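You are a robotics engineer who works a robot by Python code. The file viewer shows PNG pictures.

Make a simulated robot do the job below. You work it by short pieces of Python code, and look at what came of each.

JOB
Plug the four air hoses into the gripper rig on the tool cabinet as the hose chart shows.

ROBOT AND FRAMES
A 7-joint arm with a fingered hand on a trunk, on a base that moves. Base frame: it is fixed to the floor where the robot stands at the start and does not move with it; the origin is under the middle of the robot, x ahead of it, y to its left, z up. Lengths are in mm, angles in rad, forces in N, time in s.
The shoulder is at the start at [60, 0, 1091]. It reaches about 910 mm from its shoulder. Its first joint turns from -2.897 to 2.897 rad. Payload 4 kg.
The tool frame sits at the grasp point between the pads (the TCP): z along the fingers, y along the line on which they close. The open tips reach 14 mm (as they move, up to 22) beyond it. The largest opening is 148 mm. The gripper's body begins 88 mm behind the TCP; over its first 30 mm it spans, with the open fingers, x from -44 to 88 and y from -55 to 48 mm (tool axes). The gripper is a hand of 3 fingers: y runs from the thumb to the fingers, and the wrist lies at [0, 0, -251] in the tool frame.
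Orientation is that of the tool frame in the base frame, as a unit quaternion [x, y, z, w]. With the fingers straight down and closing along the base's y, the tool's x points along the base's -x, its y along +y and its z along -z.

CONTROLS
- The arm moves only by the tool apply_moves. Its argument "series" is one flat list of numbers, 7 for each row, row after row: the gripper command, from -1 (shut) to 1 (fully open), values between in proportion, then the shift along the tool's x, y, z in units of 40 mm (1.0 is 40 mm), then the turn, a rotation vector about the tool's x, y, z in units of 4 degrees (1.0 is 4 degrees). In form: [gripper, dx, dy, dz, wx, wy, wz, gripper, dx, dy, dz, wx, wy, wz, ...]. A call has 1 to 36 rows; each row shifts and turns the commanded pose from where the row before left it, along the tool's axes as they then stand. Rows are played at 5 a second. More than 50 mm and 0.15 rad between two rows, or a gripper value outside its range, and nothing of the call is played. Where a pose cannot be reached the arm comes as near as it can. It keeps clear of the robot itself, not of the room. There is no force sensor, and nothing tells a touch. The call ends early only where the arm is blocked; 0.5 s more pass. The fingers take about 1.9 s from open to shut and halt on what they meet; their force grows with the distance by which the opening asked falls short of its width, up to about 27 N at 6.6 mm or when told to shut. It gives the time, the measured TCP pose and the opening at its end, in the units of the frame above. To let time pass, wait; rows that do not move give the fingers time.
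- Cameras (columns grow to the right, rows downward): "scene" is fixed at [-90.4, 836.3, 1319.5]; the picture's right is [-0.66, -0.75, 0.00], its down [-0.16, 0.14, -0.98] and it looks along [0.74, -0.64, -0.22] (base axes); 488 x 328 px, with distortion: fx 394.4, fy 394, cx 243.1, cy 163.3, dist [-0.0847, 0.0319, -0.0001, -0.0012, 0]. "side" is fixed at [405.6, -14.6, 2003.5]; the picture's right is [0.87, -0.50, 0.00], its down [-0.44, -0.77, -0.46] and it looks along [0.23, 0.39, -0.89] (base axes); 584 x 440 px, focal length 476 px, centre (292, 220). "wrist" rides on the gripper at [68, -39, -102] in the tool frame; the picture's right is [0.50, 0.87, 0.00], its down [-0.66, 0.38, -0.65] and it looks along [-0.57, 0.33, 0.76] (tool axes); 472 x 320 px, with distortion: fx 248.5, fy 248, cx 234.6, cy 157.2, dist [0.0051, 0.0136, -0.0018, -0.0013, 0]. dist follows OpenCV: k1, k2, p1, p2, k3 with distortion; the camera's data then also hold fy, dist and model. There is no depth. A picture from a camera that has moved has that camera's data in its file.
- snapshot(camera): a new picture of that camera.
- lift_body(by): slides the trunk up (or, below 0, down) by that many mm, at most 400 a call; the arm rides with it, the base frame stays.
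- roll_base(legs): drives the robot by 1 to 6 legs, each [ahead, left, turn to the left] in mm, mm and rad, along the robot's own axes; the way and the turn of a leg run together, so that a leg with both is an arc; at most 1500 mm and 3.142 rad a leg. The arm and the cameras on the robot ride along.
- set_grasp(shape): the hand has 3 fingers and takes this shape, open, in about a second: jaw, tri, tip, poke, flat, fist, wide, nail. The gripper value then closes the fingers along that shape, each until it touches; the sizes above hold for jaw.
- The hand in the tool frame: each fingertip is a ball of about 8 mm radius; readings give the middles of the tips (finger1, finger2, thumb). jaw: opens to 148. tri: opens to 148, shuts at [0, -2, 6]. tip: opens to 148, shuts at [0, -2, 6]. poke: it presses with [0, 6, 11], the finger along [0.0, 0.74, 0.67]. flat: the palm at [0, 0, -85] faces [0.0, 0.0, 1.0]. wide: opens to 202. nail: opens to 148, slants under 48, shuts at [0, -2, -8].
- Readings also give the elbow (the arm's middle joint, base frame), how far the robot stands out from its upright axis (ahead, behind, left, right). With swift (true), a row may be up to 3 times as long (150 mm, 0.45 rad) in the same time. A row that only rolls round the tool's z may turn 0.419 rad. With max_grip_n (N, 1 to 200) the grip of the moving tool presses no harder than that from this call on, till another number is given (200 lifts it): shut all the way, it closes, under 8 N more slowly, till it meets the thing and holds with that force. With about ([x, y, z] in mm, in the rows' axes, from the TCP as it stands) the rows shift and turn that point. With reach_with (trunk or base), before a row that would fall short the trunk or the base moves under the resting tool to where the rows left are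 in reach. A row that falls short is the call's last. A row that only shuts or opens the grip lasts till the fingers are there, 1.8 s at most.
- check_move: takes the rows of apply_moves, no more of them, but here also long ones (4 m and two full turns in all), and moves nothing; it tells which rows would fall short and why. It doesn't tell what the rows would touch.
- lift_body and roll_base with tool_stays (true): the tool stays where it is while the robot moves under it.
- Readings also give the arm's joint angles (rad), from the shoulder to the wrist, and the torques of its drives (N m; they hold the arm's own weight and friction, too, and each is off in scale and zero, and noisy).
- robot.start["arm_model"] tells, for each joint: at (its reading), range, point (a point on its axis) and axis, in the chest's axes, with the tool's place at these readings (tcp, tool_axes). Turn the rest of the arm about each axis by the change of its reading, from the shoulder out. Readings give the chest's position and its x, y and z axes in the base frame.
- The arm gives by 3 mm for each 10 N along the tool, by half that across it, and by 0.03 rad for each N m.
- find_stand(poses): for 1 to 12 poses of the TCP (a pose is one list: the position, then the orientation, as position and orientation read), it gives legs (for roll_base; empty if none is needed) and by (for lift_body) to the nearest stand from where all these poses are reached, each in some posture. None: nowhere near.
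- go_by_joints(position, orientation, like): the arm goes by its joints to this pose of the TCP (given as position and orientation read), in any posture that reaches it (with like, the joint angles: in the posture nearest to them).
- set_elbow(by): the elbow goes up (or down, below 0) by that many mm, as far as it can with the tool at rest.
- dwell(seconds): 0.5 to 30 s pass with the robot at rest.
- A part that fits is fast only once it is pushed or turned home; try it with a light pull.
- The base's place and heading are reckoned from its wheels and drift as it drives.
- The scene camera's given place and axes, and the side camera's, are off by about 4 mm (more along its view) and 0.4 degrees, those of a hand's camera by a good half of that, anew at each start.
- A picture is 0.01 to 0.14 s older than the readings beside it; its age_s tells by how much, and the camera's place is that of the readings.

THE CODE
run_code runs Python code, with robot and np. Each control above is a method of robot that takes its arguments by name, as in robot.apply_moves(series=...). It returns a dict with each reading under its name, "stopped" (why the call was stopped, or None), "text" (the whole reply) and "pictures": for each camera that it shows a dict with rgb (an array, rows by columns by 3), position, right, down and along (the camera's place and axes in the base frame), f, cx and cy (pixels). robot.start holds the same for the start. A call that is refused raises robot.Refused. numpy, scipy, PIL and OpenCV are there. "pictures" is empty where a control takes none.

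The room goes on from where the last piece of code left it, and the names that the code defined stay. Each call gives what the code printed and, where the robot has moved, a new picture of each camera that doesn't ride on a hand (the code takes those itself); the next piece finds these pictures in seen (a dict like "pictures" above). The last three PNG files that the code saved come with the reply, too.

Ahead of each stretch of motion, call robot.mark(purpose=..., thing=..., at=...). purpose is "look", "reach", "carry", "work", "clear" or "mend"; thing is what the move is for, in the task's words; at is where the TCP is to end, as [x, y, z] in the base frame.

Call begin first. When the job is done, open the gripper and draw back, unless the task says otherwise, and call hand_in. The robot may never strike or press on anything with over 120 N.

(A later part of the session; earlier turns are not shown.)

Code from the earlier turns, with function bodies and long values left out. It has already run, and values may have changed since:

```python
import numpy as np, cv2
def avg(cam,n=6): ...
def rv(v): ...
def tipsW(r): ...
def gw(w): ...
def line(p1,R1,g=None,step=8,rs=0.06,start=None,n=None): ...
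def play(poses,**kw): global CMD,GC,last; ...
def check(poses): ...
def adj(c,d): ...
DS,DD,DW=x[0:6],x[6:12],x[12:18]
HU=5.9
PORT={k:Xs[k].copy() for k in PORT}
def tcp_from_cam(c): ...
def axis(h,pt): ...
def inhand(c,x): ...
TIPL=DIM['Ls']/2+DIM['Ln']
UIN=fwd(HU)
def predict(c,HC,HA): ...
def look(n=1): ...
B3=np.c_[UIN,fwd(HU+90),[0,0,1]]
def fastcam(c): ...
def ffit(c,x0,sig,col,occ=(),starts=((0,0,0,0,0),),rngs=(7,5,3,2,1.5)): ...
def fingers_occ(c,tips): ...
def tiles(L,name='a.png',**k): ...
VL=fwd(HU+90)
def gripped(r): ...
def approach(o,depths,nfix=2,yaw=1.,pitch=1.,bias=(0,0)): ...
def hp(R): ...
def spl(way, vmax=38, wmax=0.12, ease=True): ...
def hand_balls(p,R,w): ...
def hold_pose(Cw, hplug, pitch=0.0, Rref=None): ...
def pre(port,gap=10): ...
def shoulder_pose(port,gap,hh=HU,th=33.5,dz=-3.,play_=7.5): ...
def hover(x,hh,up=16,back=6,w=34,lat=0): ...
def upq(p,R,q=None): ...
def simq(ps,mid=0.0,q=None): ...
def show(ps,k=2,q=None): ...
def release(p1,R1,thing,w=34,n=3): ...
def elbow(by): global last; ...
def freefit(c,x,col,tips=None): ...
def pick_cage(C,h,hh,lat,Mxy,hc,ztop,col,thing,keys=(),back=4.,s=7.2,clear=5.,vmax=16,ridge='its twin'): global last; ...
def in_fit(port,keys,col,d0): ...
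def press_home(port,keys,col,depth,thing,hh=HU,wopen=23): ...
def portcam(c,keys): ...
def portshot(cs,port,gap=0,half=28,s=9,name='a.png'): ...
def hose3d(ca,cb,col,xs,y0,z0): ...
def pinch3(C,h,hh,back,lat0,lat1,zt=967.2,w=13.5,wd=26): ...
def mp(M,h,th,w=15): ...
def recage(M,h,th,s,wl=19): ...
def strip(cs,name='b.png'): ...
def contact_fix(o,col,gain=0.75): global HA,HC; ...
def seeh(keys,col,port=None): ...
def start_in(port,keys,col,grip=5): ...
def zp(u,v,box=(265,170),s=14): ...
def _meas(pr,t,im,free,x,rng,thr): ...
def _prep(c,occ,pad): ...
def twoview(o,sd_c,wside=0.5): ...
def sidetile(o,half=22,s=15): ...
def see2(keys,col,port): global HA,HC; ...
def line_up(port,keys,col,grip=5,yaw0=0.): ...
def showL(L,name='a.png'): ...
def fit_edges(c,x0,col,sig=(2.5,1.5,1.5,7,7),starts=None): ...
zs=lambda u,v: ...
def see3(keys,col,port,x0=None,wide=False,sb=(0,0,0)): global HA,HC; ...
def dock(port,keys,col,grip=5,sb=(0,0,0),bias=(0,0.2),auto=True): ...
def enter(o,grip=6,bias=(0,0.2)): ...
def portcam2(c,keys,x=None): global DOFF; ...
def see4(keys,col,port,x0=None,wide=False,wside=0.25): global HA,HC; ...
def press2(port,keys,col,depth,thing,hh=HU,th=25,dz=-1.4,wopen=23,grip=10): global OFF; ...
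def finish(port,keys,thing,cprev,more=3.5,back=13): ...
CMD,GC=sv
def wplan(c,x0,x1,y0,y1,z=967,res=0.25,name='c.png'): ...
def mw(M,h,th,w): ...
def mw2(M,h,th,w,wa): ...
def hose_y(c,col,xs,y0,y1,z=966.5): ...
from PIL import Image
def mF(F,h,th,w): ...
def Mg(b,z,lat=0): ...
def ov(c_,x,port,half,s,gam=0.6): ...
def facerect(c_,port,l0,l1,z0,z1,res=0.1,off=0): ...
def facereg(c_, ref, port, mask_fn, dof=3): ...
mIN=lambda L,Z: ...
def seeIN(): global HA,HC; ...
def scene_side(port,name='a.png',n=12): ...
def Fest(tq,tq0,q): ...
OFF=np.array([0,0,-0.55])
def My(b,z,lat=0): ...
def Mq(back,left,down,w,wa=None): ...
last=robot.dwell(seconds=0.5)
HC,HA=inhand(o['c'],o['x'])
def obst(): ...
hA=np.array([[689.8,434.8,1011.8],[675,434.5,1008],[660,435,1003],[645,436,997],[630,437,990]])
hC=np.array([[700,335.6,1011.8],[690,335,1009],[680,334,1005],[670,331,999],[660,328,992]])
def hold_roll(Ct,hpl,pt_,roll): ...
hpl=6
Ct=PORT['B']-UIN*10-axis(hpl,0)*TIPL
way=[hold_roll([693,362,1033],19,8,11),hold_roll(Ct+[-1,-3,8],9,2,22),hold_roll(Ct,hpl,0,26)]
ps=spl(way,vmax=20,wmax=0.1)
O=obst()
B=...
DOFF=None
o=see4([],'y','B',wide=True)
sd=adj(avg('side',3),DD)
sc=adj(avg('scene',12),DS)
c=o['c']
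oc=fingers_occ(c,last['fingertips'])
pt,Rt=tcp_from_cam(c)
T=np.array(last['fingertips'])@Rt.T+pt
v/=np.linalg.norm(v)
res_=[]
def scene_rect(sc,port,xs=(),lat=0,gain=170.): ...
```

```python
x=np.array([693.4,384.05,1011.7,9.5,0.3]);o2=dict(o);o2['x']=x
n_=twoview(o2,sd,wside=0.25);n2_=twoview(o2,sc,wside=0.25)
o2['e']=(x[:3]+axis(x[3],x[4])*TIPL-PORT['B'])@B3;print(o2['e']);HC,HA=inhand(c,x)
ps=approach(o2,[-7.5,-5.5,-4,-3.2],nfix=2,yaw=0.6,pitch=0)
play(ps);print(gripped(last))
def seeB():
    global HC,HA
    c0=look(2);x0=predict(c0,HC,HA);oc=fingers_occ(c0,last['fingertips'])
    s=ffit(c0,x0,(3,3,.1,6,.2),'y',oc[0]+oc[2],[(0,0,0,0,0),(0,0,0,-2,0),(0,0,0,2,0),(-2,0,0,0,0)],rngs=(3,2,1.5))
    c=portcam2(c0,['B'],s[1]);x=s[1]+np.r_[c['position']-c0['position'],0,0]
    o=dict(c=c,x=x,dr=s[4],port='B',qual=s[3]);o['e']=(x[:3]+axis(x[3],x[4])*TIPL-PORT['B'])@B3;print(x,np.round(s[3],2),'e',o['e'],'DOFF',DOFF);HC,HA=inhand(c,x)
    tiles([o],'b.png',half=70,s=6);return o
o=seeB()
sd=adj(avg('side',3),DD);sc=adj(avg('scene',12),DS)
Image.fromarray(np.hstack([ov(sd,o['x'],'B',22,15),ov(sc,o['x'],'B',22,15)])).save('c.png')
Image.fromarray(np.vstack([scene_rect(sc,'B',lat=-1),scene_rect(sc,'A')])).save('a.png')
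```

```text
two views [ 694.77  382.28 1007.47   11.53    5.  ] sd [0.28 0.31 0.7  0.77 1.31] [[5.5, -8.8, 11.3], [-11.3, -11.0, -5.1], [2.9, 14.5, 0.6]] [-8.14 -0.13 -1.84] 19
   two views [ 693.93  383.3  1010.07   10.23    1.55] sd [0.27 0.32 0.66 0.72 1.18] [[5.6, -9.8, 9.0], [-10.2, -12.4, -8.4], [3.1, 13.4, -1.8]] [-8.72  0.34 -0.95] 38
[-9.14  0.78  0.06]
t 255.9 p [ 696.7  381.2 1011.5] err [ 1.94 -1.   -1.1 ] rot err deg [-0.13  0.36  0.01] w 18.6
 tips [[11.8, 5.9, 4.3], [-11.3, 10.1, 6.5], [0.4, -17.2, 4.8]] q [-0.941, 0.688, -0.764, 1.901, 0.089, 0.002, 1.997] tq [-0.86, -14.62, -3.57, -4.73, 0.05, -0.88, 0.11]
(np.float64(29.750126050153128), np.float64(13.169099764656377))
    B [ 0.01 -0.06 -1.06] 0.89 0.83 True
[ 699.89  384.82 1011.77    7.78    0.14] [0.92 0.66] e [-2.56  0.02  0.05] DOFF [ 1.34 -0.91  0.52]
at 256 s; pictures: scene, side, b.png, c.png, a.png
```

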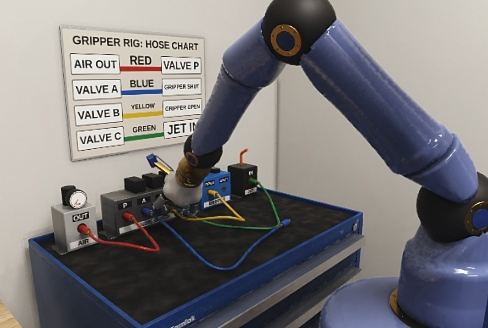

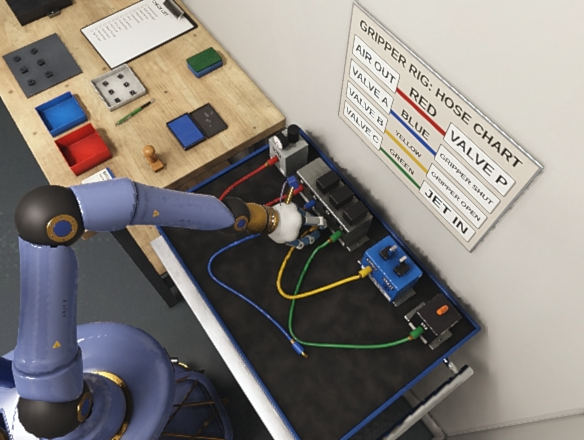

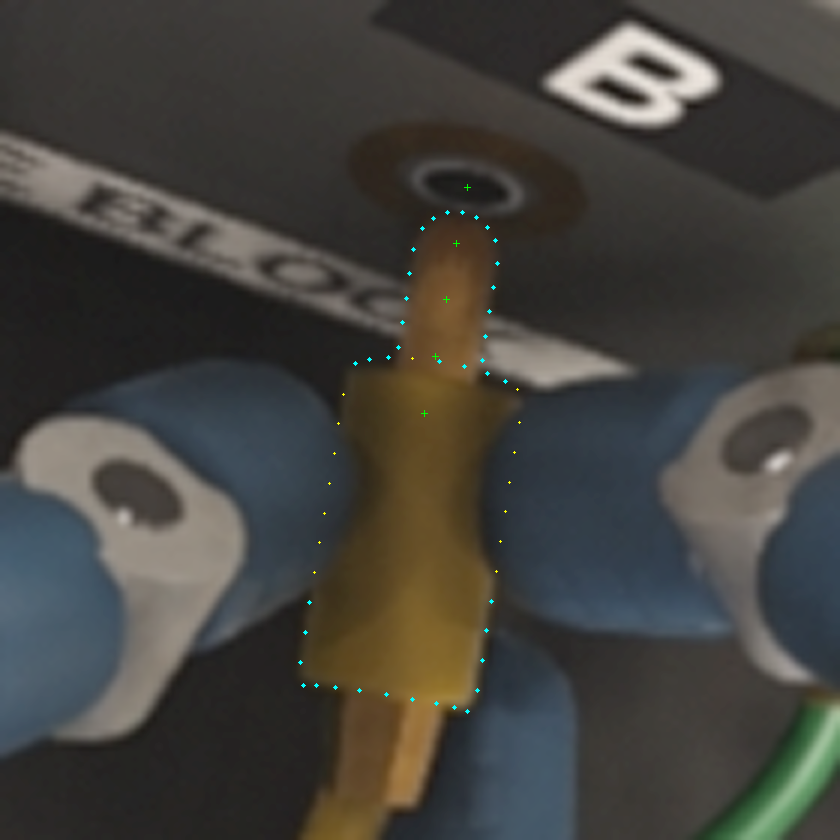

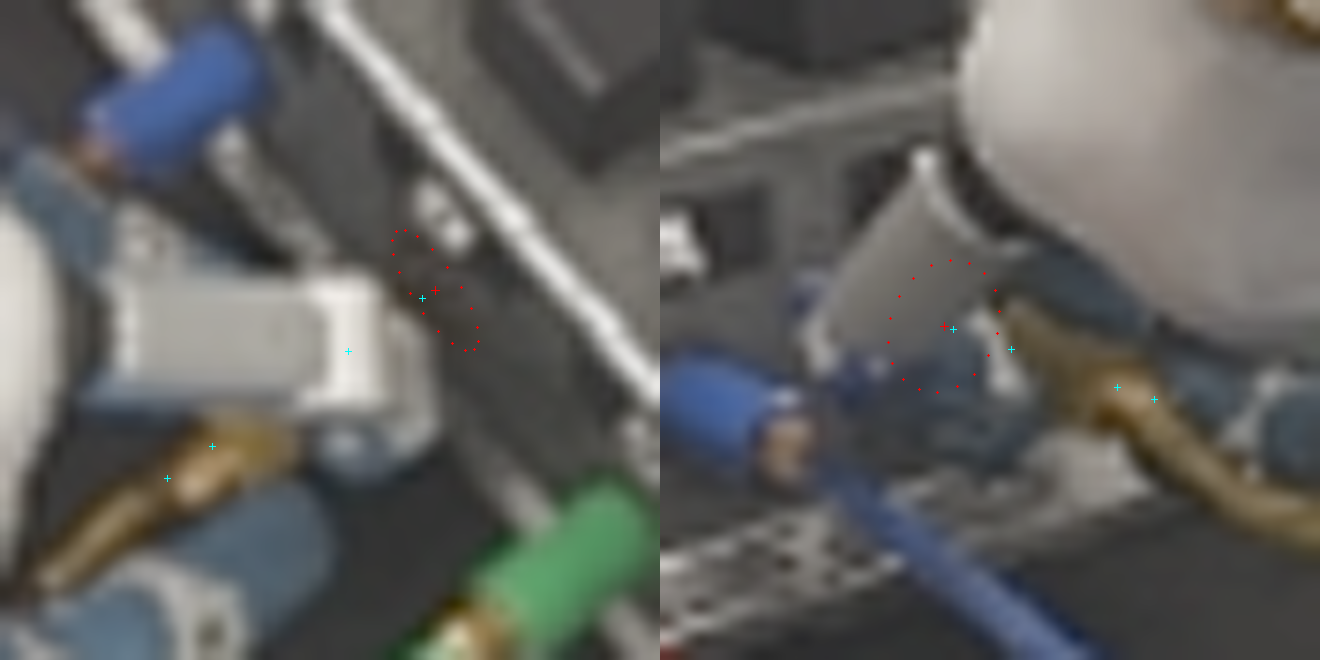

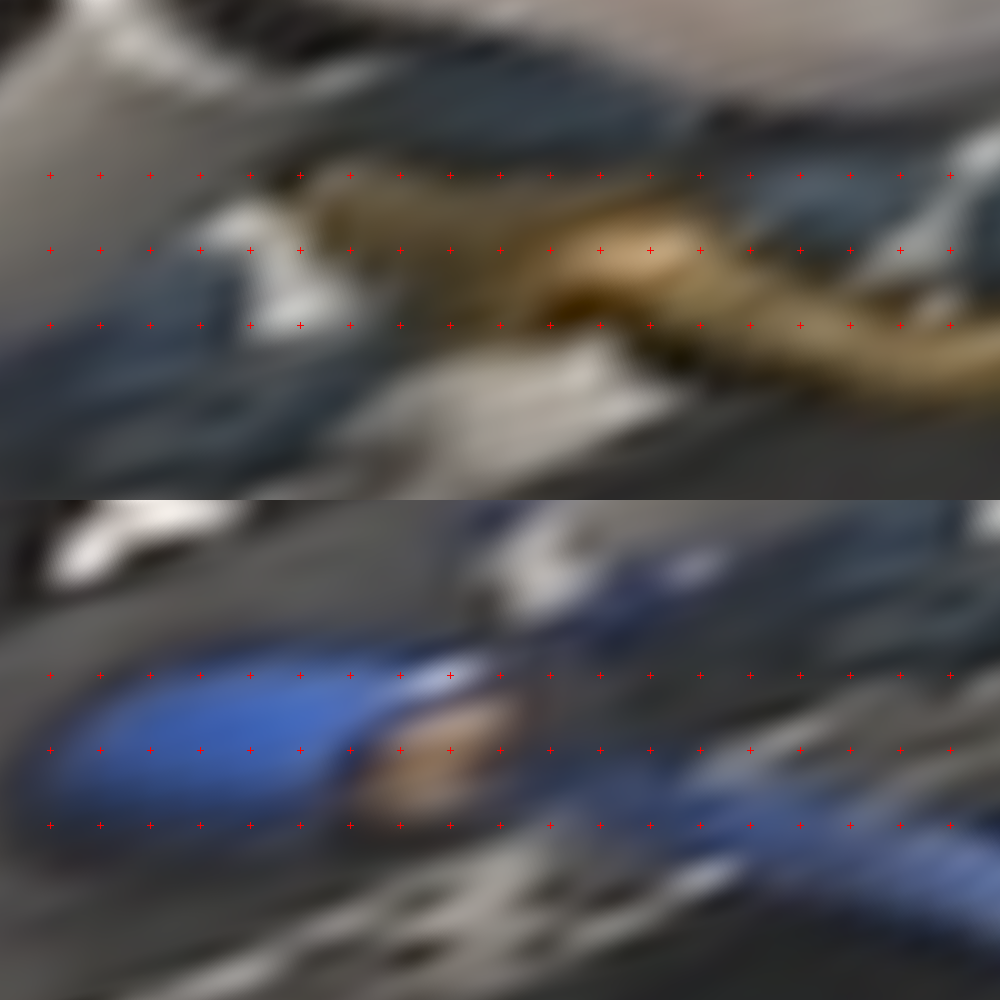

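```python
tB=np.array(last['joint torques'])
p0,R0=CMD;cor=np.array([0,0,0.2])
ps=[(p0+cor+UIN*d,R0,GC) for d in(1,2.2,3.5,5,6.8,8.8,10)]
robot.mark(purpose='work',thing='yellow hose plug into VALVE B',at=ps[-1][0].tolist())
play(ps);print(gripped(last),Fest(last['joint torques'],tB,last['joint angles'])[0])
DOFF=None;o=seeB()
sd=adj(avg('side',3),DD);sc=adj(avg('scene',12),DS)
Image.fromarray(np.vstack([scene_rect(sc,'B',lat=0),scene_rect(sc,'A')])).save('a.png')
```

```text
t 257.7 p [ 704.9  382.8 1012.6] err [ 0.19 -0.42 -0.2 ] rot err deg [-0.18  0.37  0.11] w 18.9
 tips [[11.2, 5.6, 4.4], [-10.8, 8.7, 5.8], [0.4, -17.2, 4.8]] q [-0.915, 0.7, -0.749, 1.866, 0.089, 0.019, 1.99] tq [-0.03, -15.47, -3.82, -6.1, 0.04, -1.47, 0.11]
(np.float64(28.235615806991), np.float64(12.499484522385712)) [ 3.65 -0.27 -0.01]
    B [-0.05  0.5  -1.19] 0.42 0.32 False
[ 707.88  386.02 1011.73    9.1     0.22] [0.92 0.5 ] e [5.48 1.05 0.05] DOFF [-0.05 -0.8   0.28]
at 258 s; pictures: scene, side, b.png, a.png
```

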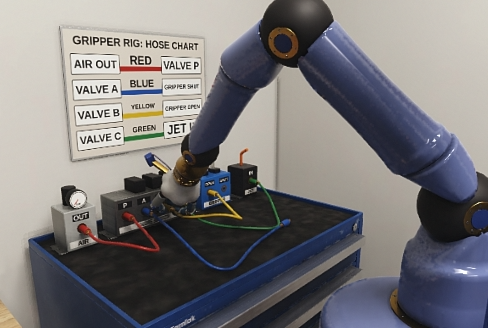

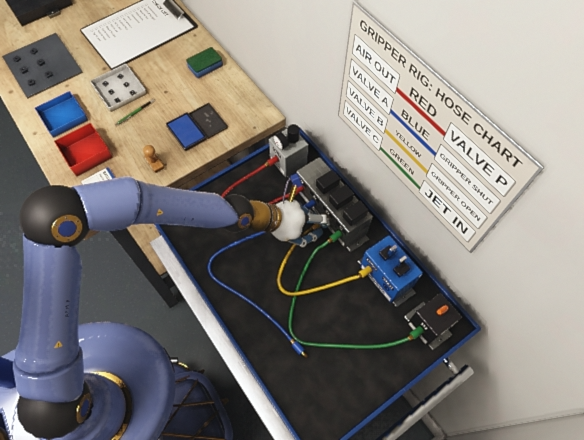

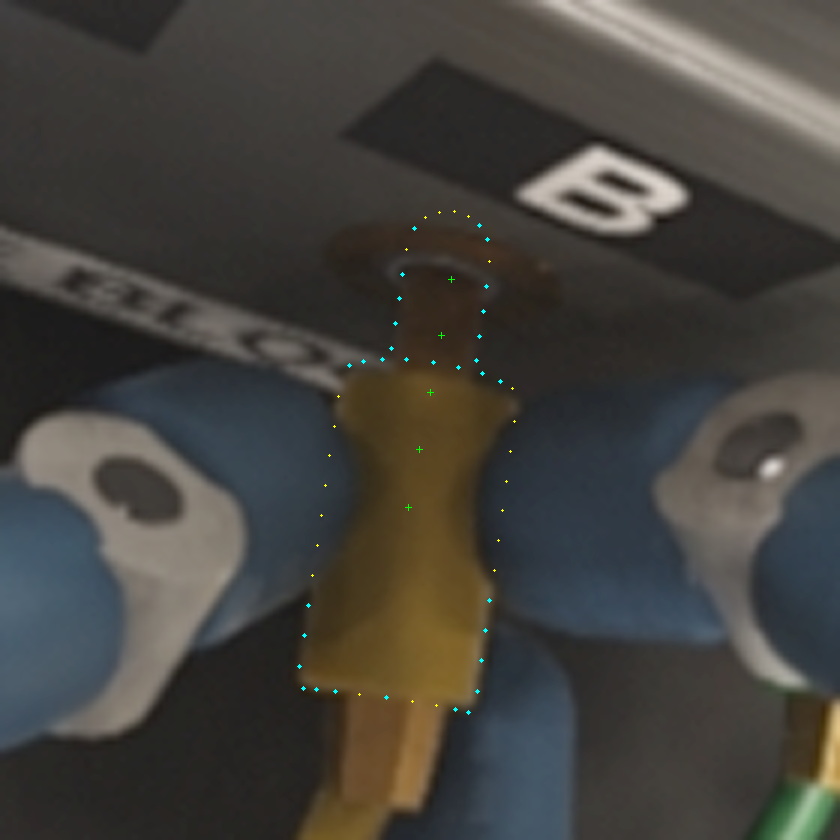

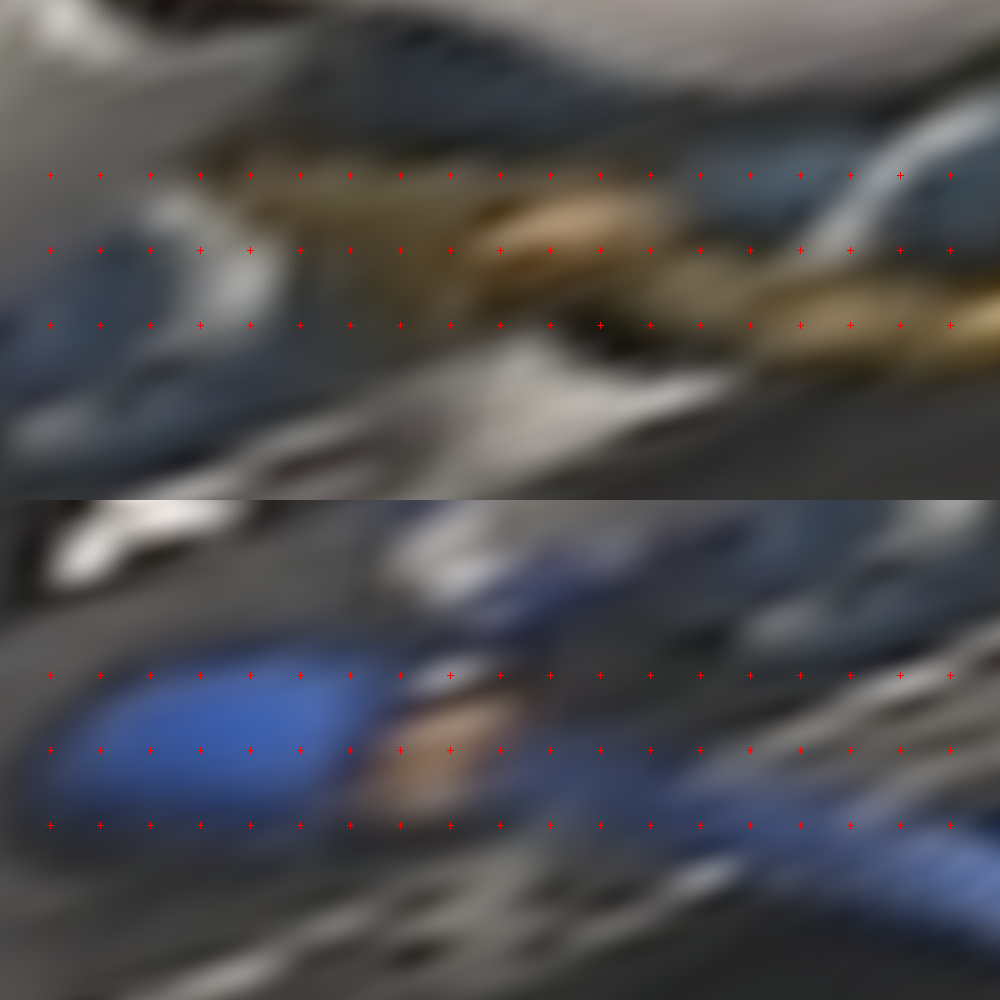

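```python
p0,R0=CMD;dv=UIN*9-VL*1.1+np.array([0,0,-1.6])
ps=[(p0+dv*s,R0,GC) for s in(.25,.5,.75,1,1)]
play(ps,max_grip_n=9);print(gripped(last),Fest(last['joint torques'],tB,last['joint angles'])[0])
DOFF=None;o=seeB()
print(((np.array(tipsW(last))-PORT['B'])@B3).round(1))
sc=adj(avg('scene',12),DS)
Image.fromarray(np.vstack([scene_rect(sc,'B',lat=0),scene_rect(sc,'A')])).save('a.png')
```

```text
t 258.8 p [ 709.4  383.1 1012.2] err [-4.37  0.05  1.  ] rot err deg [-0.18  0.37  0.11] w 18.9
 tips [[9.6, 7.7, 2.1], [-10.8, 8.7, 5.8], [-1.0, -15.5, 4.3]] q [-0.895, 0.71, -0.733, 1.84, 0.091, 0.028, 1.986] tq [1.21, -15.61, -4.85, -7.81, 0.05, -2.34, 0.13]
(np.float64(26.15205536855564), np.float64(12.163843876330612)) [10.01 -1.51 -0.9 ]
    B [-0.41  3.97 -3.93] 0.65 0.46 False
[ 711.79  386.13 1011.15    9.48    0.25] [0.85 0.34] e [ 9.37  0.94 -0.52] DOFF [-3.83 -0.18  1.3 ]
[[-15.1 -12.1   6.6]
 [-26.8 -12.6 -10.5]
 [-16.6  10.8  -4.8]]
at 259 s; pictures: scene, side, b.png, a.png
```

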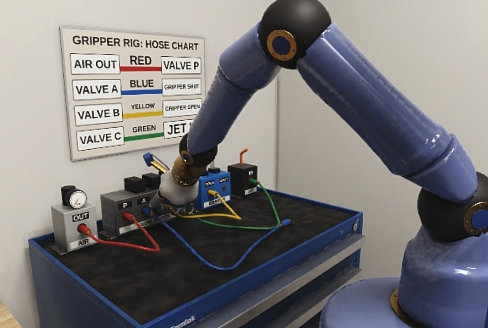

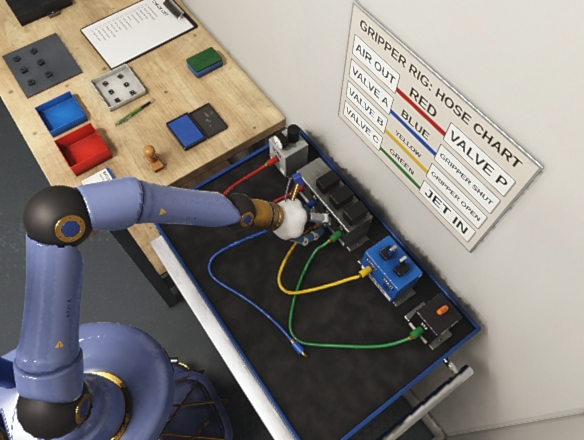

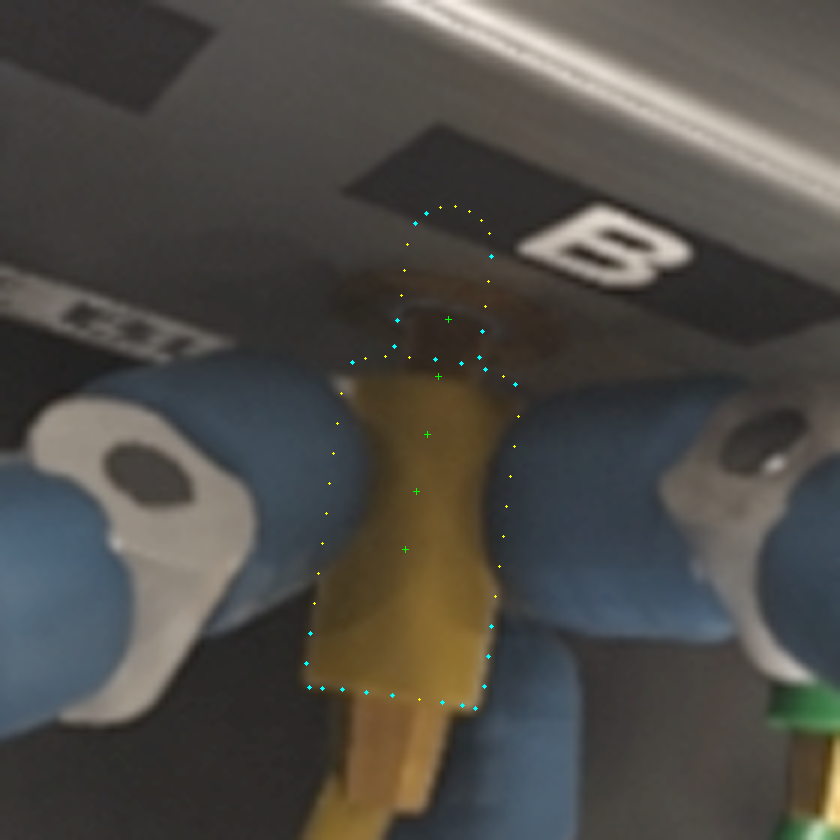

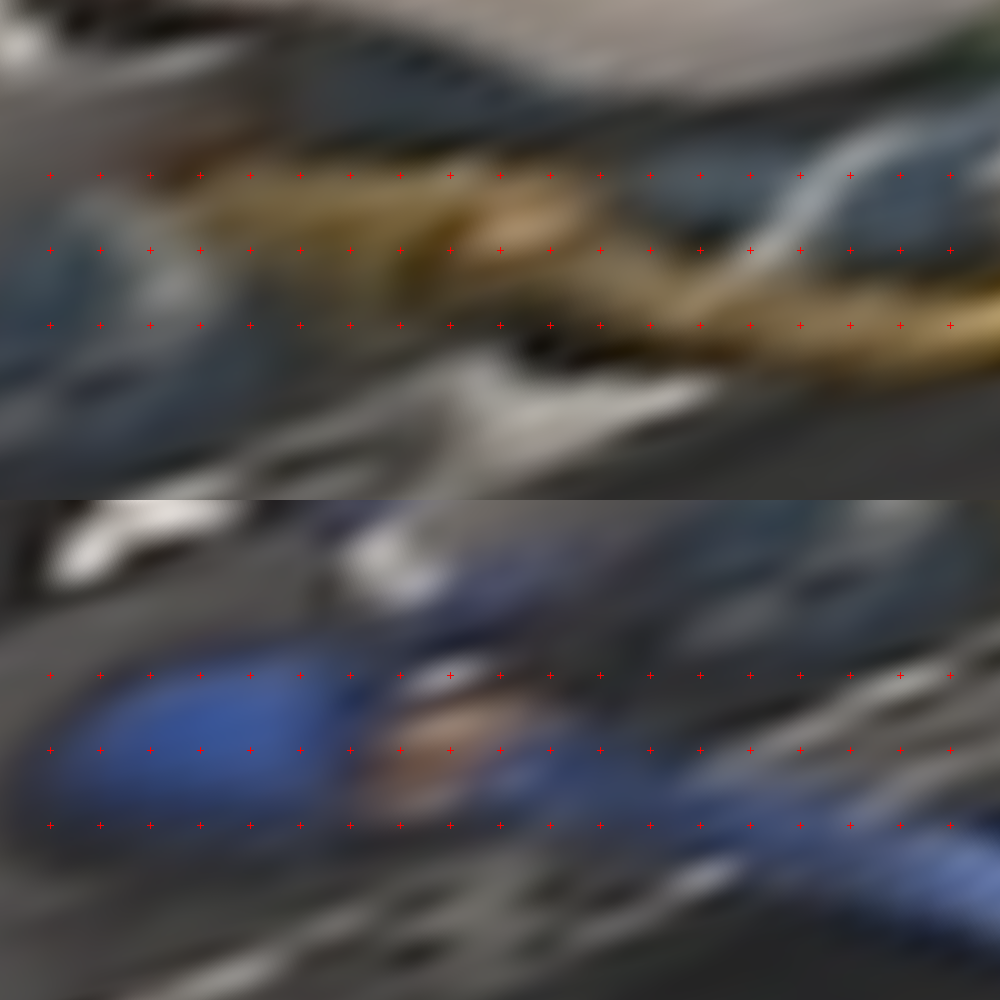

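```python
p0,R0=CMD;dv=UIN*10+VL*0.4+np.array([0,0,-1.0])
ps=[(p0+dv*s,R0,GC) for s in(.25,.5,.75,1,1)]
robot.mark(purpose='work',thing='press the yellow hose plug home in VALVE B',at=ps[-1][0].tolist())
play(ps,max_grip_n=11);print(gripped(last),Fest(last['joint torques'],tB,last['joint angles'])[0])
DOFF=None;o=seeB();cP=o['c']
print(((np.array(tipsW(last))-PORT['B'])@B3).round(1))
portshot([cP],'B',0,half=45)
```

```text
t 260.0 p [ 717.8  384.6 1012.5] err [-5.88  0.12  2.3 ] rot err deg [-0.18  0.37  0.11] w 19.7
 tips [[6.7, 5.7, 1.6], [-8.5, 7.2, 4.3], [-1.0, -15.5, 4.3]] q [-0.874, 0.724, -0.719, 1.806, 0.093, 0.042, 1.983] tq [2.23, -14.29, -5.09, -7.94, 0.03, -2.37, 0.14]
(np.float64(23.90690276886573), np.float64(8.652370205355739)) [13.74 -2.7  -3.86]
    B [ 0.19 -1.81 -0.76] 1.0 0.01 False
[ 716.43  387.32 1010.77    8.8     0.18] [0.62 0.44] e [14.13  1.31 -0.93] DOFF [-5.94 -0.44  1.92]
[[ -8.6  -9.3   5. ]
 [-17.4 -10.4  -7.7]
 [ -8.1  11.4  -4.5]]
at 260 s; pictures: scene, side, b.png, a.png
```

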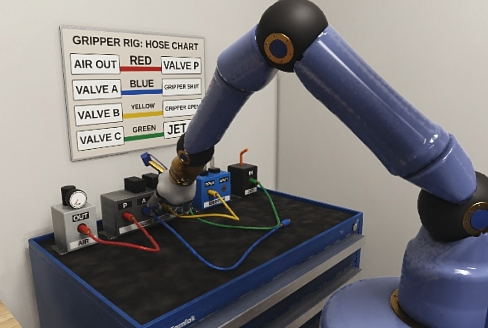

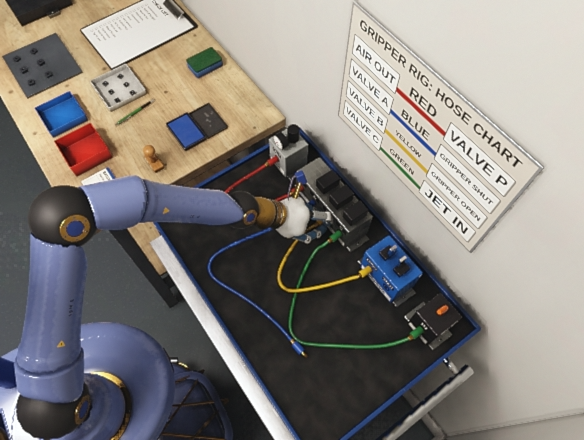

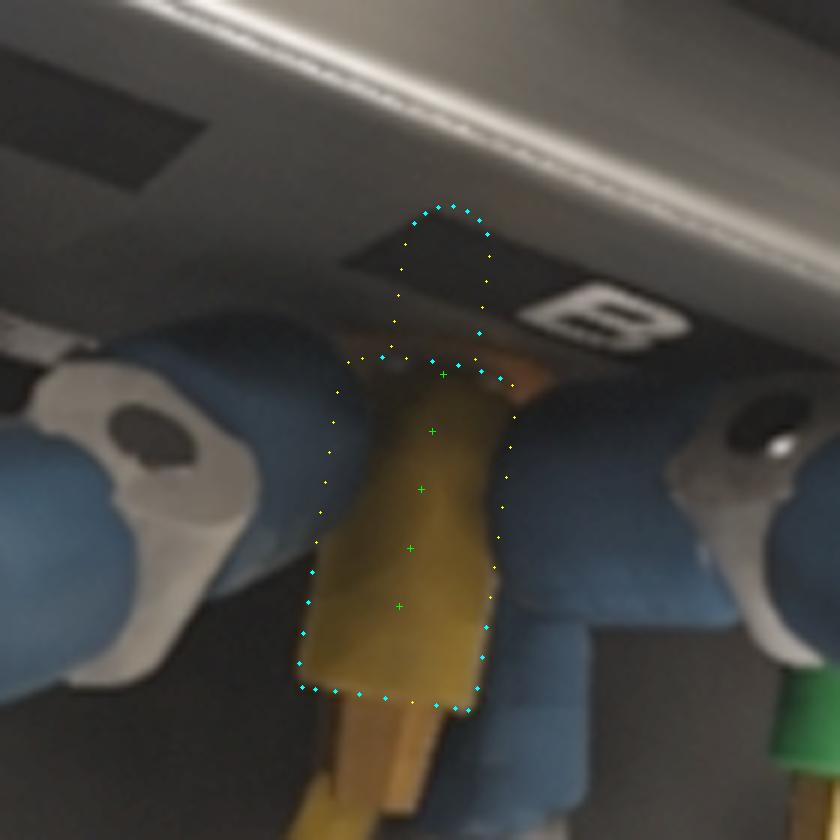

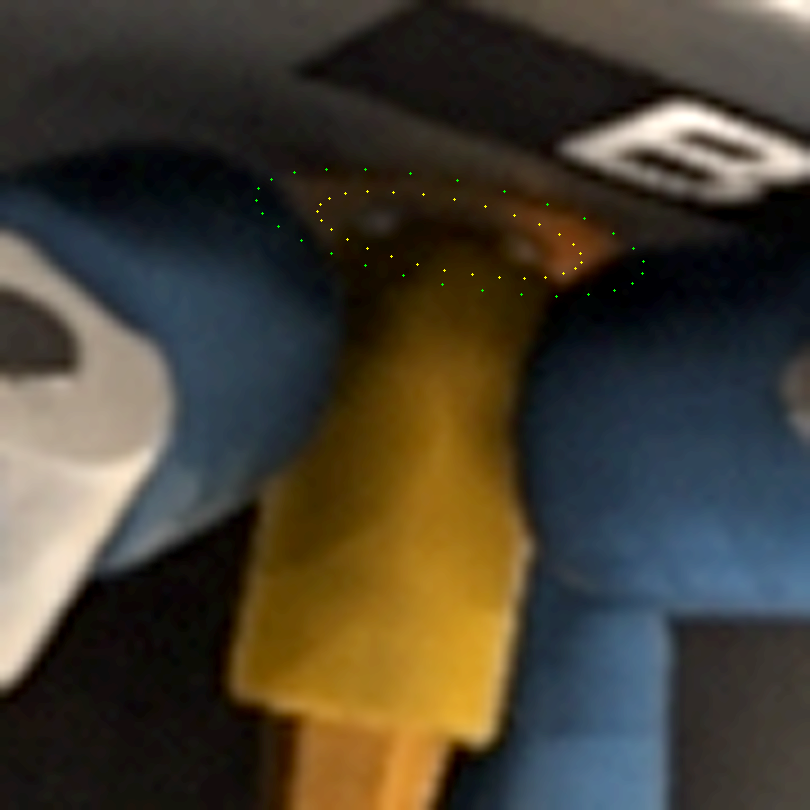

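```python
p0,R0=CMD;pa=np.array(last['position'])+[-1.5,0.6,-0.5]
OFF=np.array([-0.5,0.8,-0.3])
pS,RS=shoulder_pose('B',2,hh=HU-2,th=27,dz=1.1,play_=6.5)
ps=[(pa,R0,-1),(pa,R0,gw(27))]+line(pS,RS,g=gw(27),n=6,start=(pa,R0));ps[-1]=(pS,RS,gw(23))
O=np.vstack([obst()]);PL=np.array([np.r_[PORT['B']-UIN*t,7.5] for t in range(4,28,3)]+[np.r_[PORT['B']-UIN*t,5] for t in (32,36)])
for p,R,g in ps:
    B=hand_balls(p,R,(g+1)*73.9 if g>-1 else 16);f=lambda O:(np.linalg.norm(B[:,None,:3]-O[None,:,:3],axis=2)-B[:,None,3]-O[None,:,3]).min().round(1)
    print(p.round(1),np.round(hp(R)),f(O),f(PL),f(np.c_[hA,[3.3]*5]),f(np.c_[hC,[3.3]*5]),(-(B[:45,:3]-PORT['B'])@UIN-B[:45,3]).min().round(1))
check(ps)
```

```text
[ 716.3  385.2 1012. ] [-10.  43.] -0.2 -1.6 6.3 22.7 -5.0
[ 716.3  385.2 1012. ] [-10.  43.] -3.2 3.6 5.4 21.3 -7.8
[ 712.3  385.3 1013.5] [-8. 40.] -2.1 3.5 0.6 18.1 -4.3
[ 708.3  385.4 1015. ] [-6. 37.] -1.7 4.1 -1.3 15.2 -0.7
[ 704.3  385.6 1016.4] [-4. 34.] 1.4 4.8 0.7 12.7 3.1
[ 700.3  385.7 1017.9] [-1. 32.] 5.7 5.0 1.1 10.7 7.2
[ 696.4  385.8 1019.4] [ 1. 29.] 10.8 5.8 3.2 9.3 11.4
[ 692.4  385.9 1020.9] [ 4. 27.] 16.4 3.8 6.4 9.5 16.7
every row is in reach
fingertips at the last pose, as now bent (base frame): [[699.0, 383.0, 1028.0], [696.0, 374.0, 1014.0], [692.0, 399.0, 1011.0]]
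at 260 s; pictures: scene, side
```

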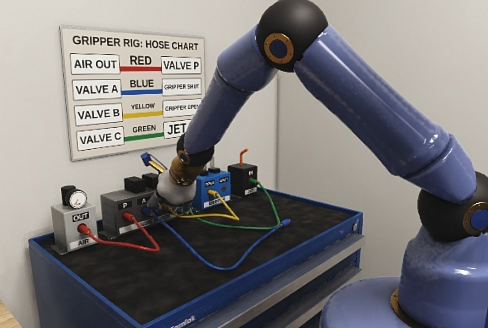

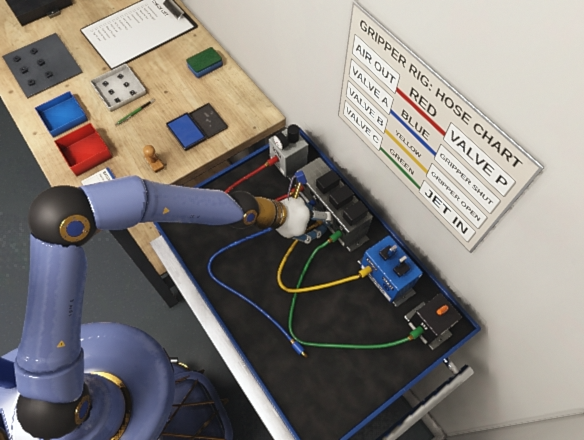

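```python
ps=[(pa-UIN*0.5,R0,gw(15)),(pa-UIN*4,R0,gw(20)),(pa-UIN*9+[0,0,1],R0,gw(24))]
ps+=line(pS,RS,g=gw(24),n=5,start=ps[-1][:2]);ps[-1]=(pS,RS,gw(23))
for p,R,g in ps:
    B=hand_balls(p,R,(g+1)*73.9 if g>-1 else 16);f=lambda O:(np.linalg.norm(B[:,None,:3]-O[None,:,:3],axis=2)-B[:,None,3]-O[None,:,3]).min().round(1)
    print(p.round(1),np.round(hp(R)),f(O),f(PL),f(np.c_[hA,[3.3]*5]),(-(B[:45,:3]-PORT['B'])@UIN-B[:45,3]).min().round(1))
robot.mark(purpose='work',thing='press the yellow hose plug home in VALVE B, from behind its sleeve',at=(pS+UIN*12).tolist())
play(ps,max_grip_n=20);tB=np.array(last['joint torques'])
def seated(port,col,depth):
    c=look(2);s=fit_edges(c,np.r_[pre(port,-depth),HU,0],col,sig=(4,1.5,1.5,4,4),starts=[(0,0,0,0,0),(-3,0,0,0,0),(3,0,0,0,0)])
    x=s[1];a=axis(x[3],x[4]);e=(x[:3]+a*TIPL-PORT[port])@B3;pt,Rt=tcp_from_cam(c);T=(np.array(last['fingertips'])@Rt.T+pt-x[:3])@B3
    print('  seated',e,x[3:],np.round(s[3],2),T.round(1).tolist(),'cam-cmd',(pt-CMD[0]).round(1));o=dict(c=c,x=x,dr=s[4],port=port,T=T,e=e);tiles([o],'b.png',half=70,s=6);return o
o=seated('B','y',13);portshot([o['c']],'B',0,half=45)
```

```text
[ 715.8  385.1 1012. ] [-10.  43.] 0.1 -2.1 6.2 -4.3
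[ 712.3  384.8 1012. ] [-10.  43.] -0.6 0.3 4.2 -2.0
[ 707.3  384.3 1013. ] [-10.  43.] 0.8 1.8 3.4 2.0
[ 704.4  384.6 1014.6] [-8. 39.] 0.8 2.5 1.0 4.3
[ 701.4  384.9 1016.2] [-5. 36.] 3.2 3.0 2.6 7.0
[ 698.4  385.3 1017.7] [-2. 33.] 7.0 3.7 2.4 9.9
[ 695.4  385.6 1019.3] [ 1. 30.] 11.8 4.5 4.2 13.1
[ 692.4  385.9 1020.9] [ 4. 27.] 16.4 3.8 6.4 16.7
t 262.0 p [ 692.4  387.  1020.3] err [ 0.04  1.1  -0.58] rot err deg [-0.32  0.17 -0.02] w 23.1
 tips [[15.6, 9.9, 6.3], [-16.1, 9.8, 5.8], [0.6, -19.2, 5.4]] q [-1.021, 0.777, -0.888, 2.128, -0.136, -0.595, 1.765] tq [-0.06, -13.28, -4.09, -3.84, 0.33, -0.89, 0.1]
  seated [10.53 -1.05  0.01] [ 5.17 -0.91] [0.82 0.56] [[-5.9, 0.4, 22.5], [-19.5, -15.0, -1.6], [-18.7, 18.5, -1.7]] cam-cmd [0.5 0.1 0.3]
at 262 s; pictures: scene, side, b.png, a.png
```

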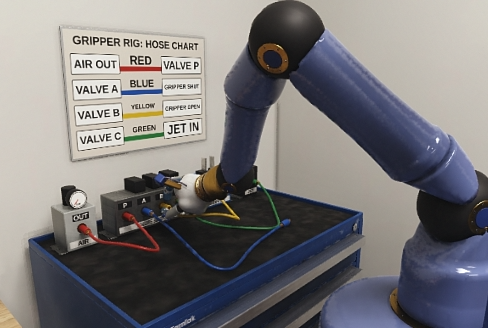

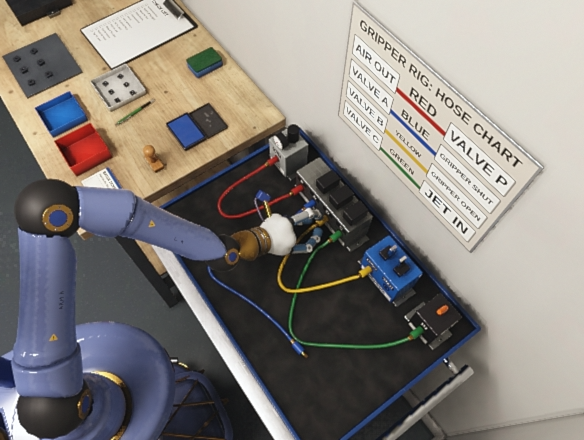

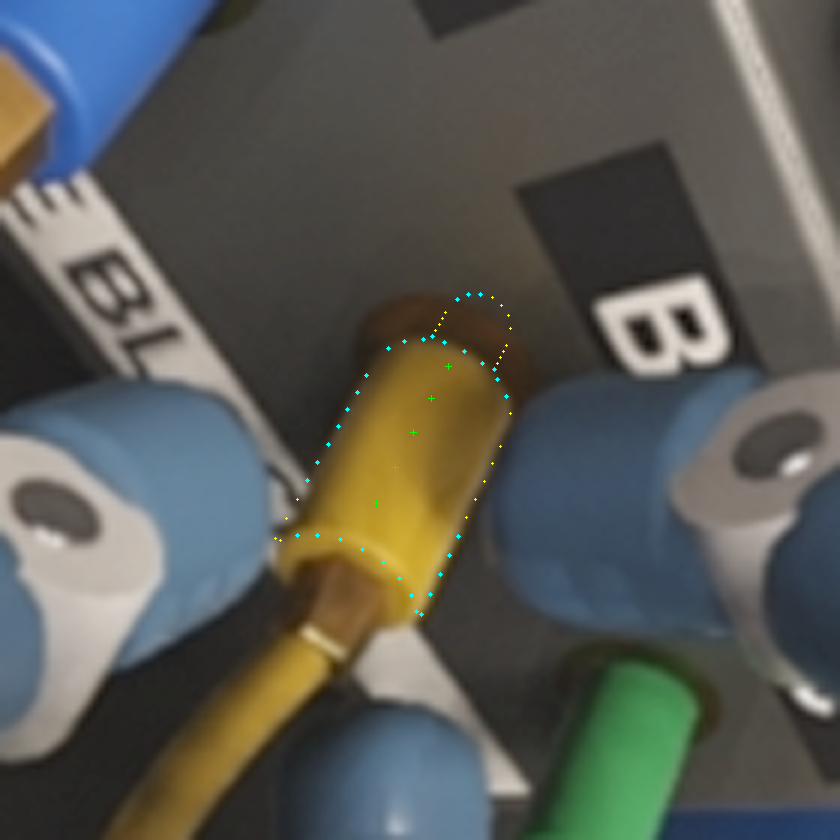

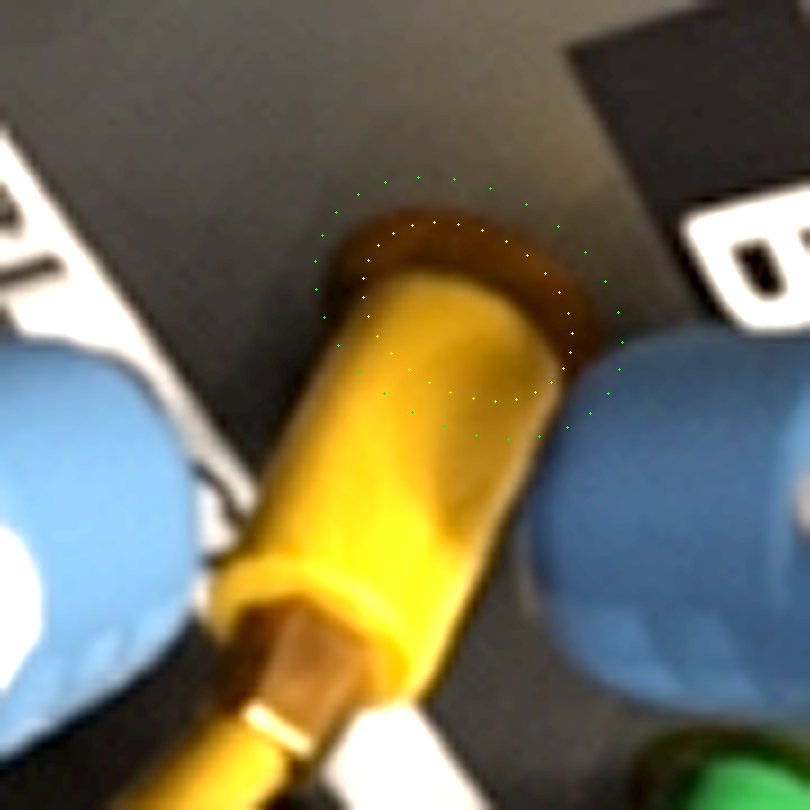

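```python
p0,R0=CMD;p1=p0-VL*1.5-UIN*0.3
pE=p1+UIN*13.5+[0,0,-1]
ps=[(p1,R0,gw(15)),(p1,R0,-1)]+line(pE,R0,g=-1,step=3.4,start=(p1,R0))+[(pE,R0,-1)]
play(ps,max_grip_n=10);print(Fest(last['joint torques'],tB,last['joint angles'])[0])
o=seated('B','y',15);c1=o['c'];portshot([o['c']],'B',0,half=45)
```

```text
t 264.1 p [ 699.5  386.3 1020.7] err [-6.14  0.53  0.82] rot err deg [-0.34  0.32 -0.07] w 7.2
 tips [[3.3, 2.3, 3.6], [-11.0, 7.2, 4.7], [0.2, -10.8, 5.7]] q [-0.988, 0.785, -0.869, 2.094, -0.15, -0.581, 1.77] tq [1.43, -13.5, -5.6, -6.41, 0.75, -1.11, 0.11]
[10.13 -1.83 -1.83]
  seated [12.94 -1.41 -4.28] [ 5.19 -8.46] [0.62 0.46] [[-10.6, 0.9, 11.4], [-14.6, -10.4, 2.2], [-12.6, 10.7, 2.2]] cam-cmd [-5.7  0.4  1.3]
at 264 s; pictures: scene, side, b.png, a.png
```

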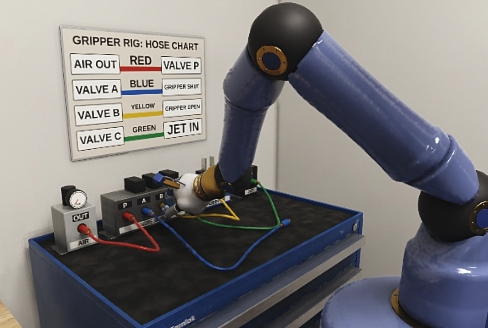

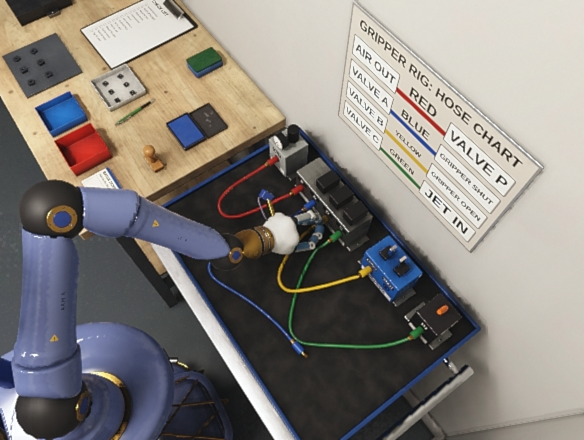

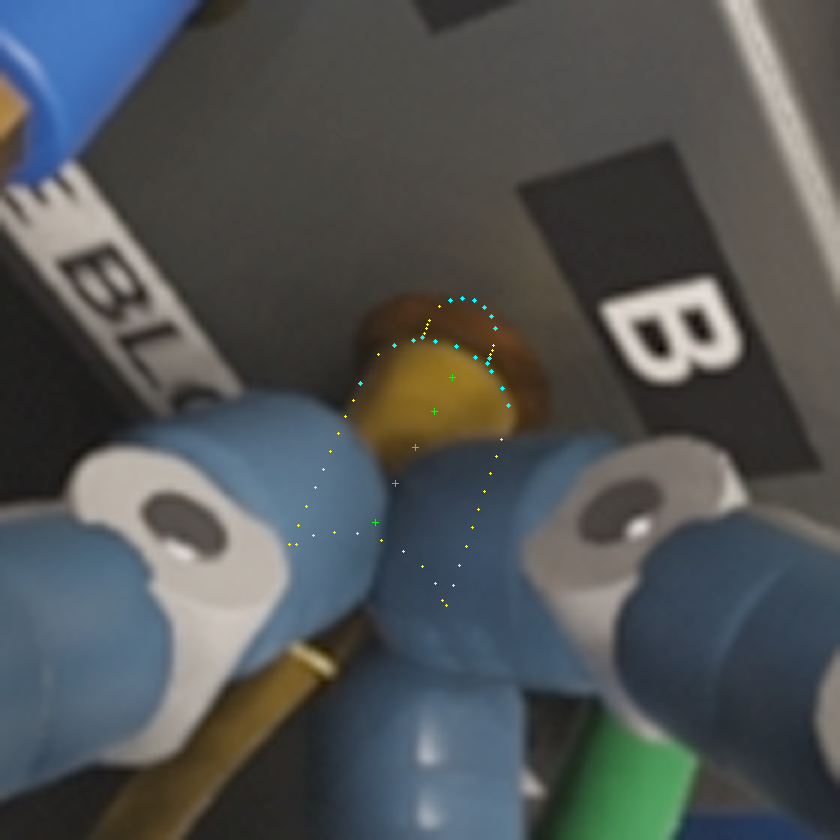

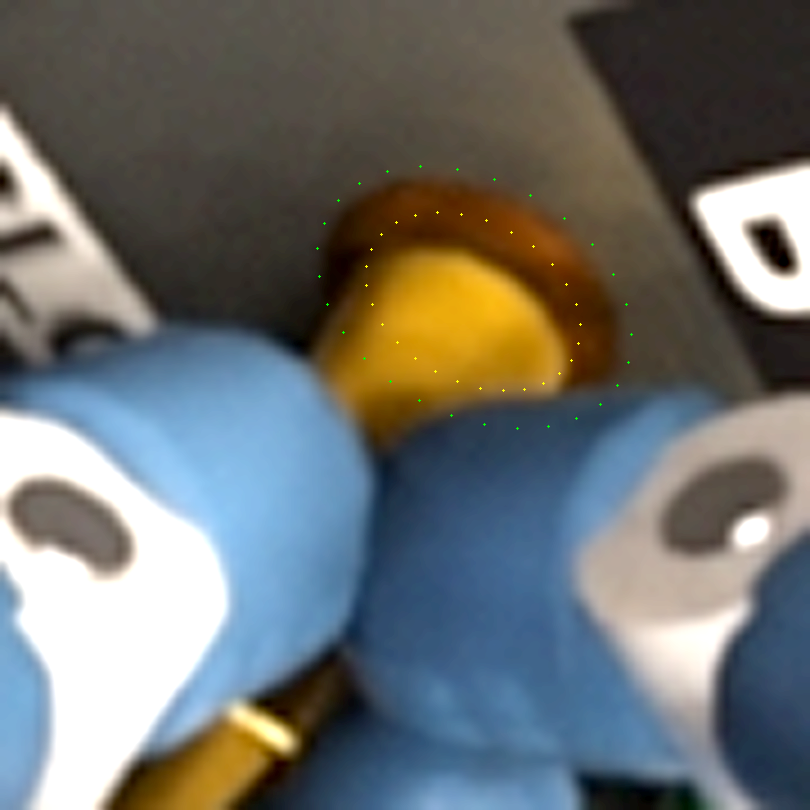

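```python
p0,R0=CMD;dv=UIN*8.5+VL*0.3+np.array([0,0,-1.0])
ps=[(p0+dv*s,R0,-1) for s in(.33,.66,1,1)]
play(ps,max_grip_n=11);print(Fest(last['joint torques'],tB,last['joint angles'])[0])
c2=look(2);portshot([c1,c2],'B',0,half=40)
print(((np.array(tipsW(last))-PORT['B'])@B3).round(1))
```

```text
t 265.0 p [ 705.4  386.6 1023.6] err [-8.67 -0.34  4.72] rot err deg [-0.22  0.43 -0.11] w 8.1
 tips [[1.2, 1.8, 3.3], [-12.9, 5.4, 5.4], [0.2, -10.8, 5.7]] q [-0.972, 0.785, -0.859, 2.07, -0.157, -0.564, 1.773] tq [3.28, -11.09, -5.67, -7.74, 0.73, -1.0, 0.07]
[21.94 -3.27 -8.29]
[[-21.6  -0.8  12. ]
 [-24.9 -10.9   1.8]
 [-22.4   9.6   4.5]]
at 265 s; pictures: scene, side, a.png
```

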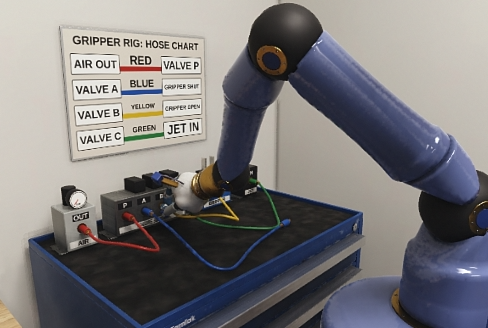

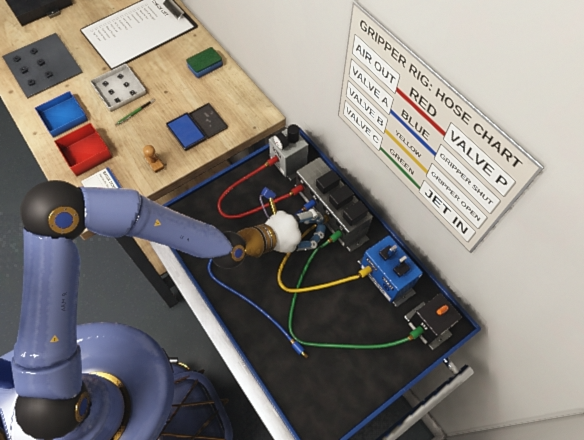

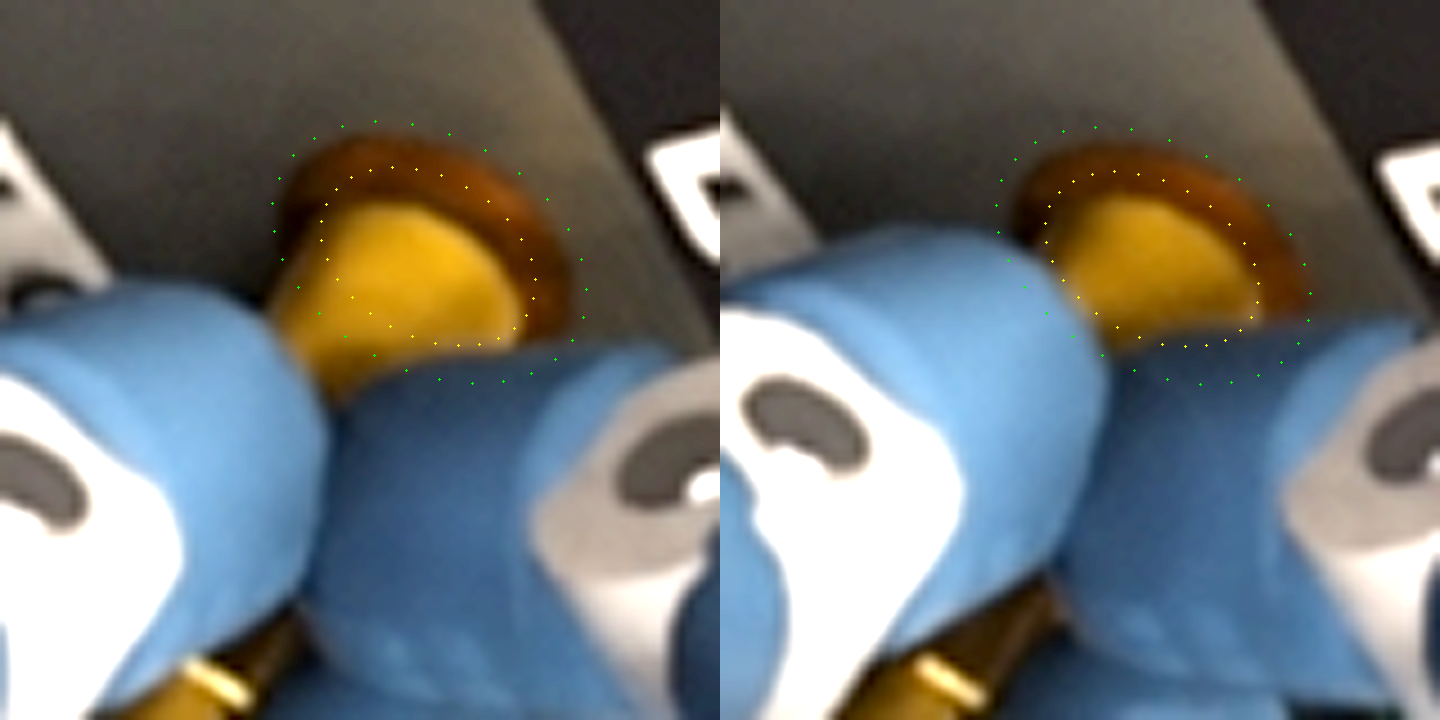

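```python
p0,R0=CMD;pa=np.array(last['position'])+[0,0,-1.2];pb=pa-UIN*6+[0,0,0.3]
ps=[((p0+pa)/2,R0,-1),(pa,R0,-1),((pa+pb)/2,R0,-1),(pb,R0,-1)]
robot.mark(purpose='work',thing='light pull on the yellow hose plug in VALVE B',at=pb.tolist())
play(ps,max_grip_n=10);print(Fest(last['joint torques'],tB,last['joint angles'])[0])
c3=look(2);portshot([c2,c3],'B',0,half=40)
print(((np.array(tipsW(last))-PORT['B'])@B3).round(1))
```

```text
t 266.3 p [ 700.7  385.5 1024. ] err [ 1.27 -0.48  1.3 ] rot err deg [-0.29  0.18 -0.3 ] w 5.0
 tips [[0.8, 0.9, 4.5], [-11.1, 7.3, 6.3], [-0.2, -10.6, 4.4]] q [-0.997, 0.77, -0.871, 2.101, -0.138, -0.578, 1.754] tq [-1.65, -13.65, -3.69, -3.84, 0.26, -1.09, 0.09]
[-3.33  1.53  1.9 ]
[[-25.7  -0.9  11.2]
 [-27.8 -12.3   4.1]
 [-28.4   8.7   5.3]]
at 266 s; pictures: scene, side, a.png
```

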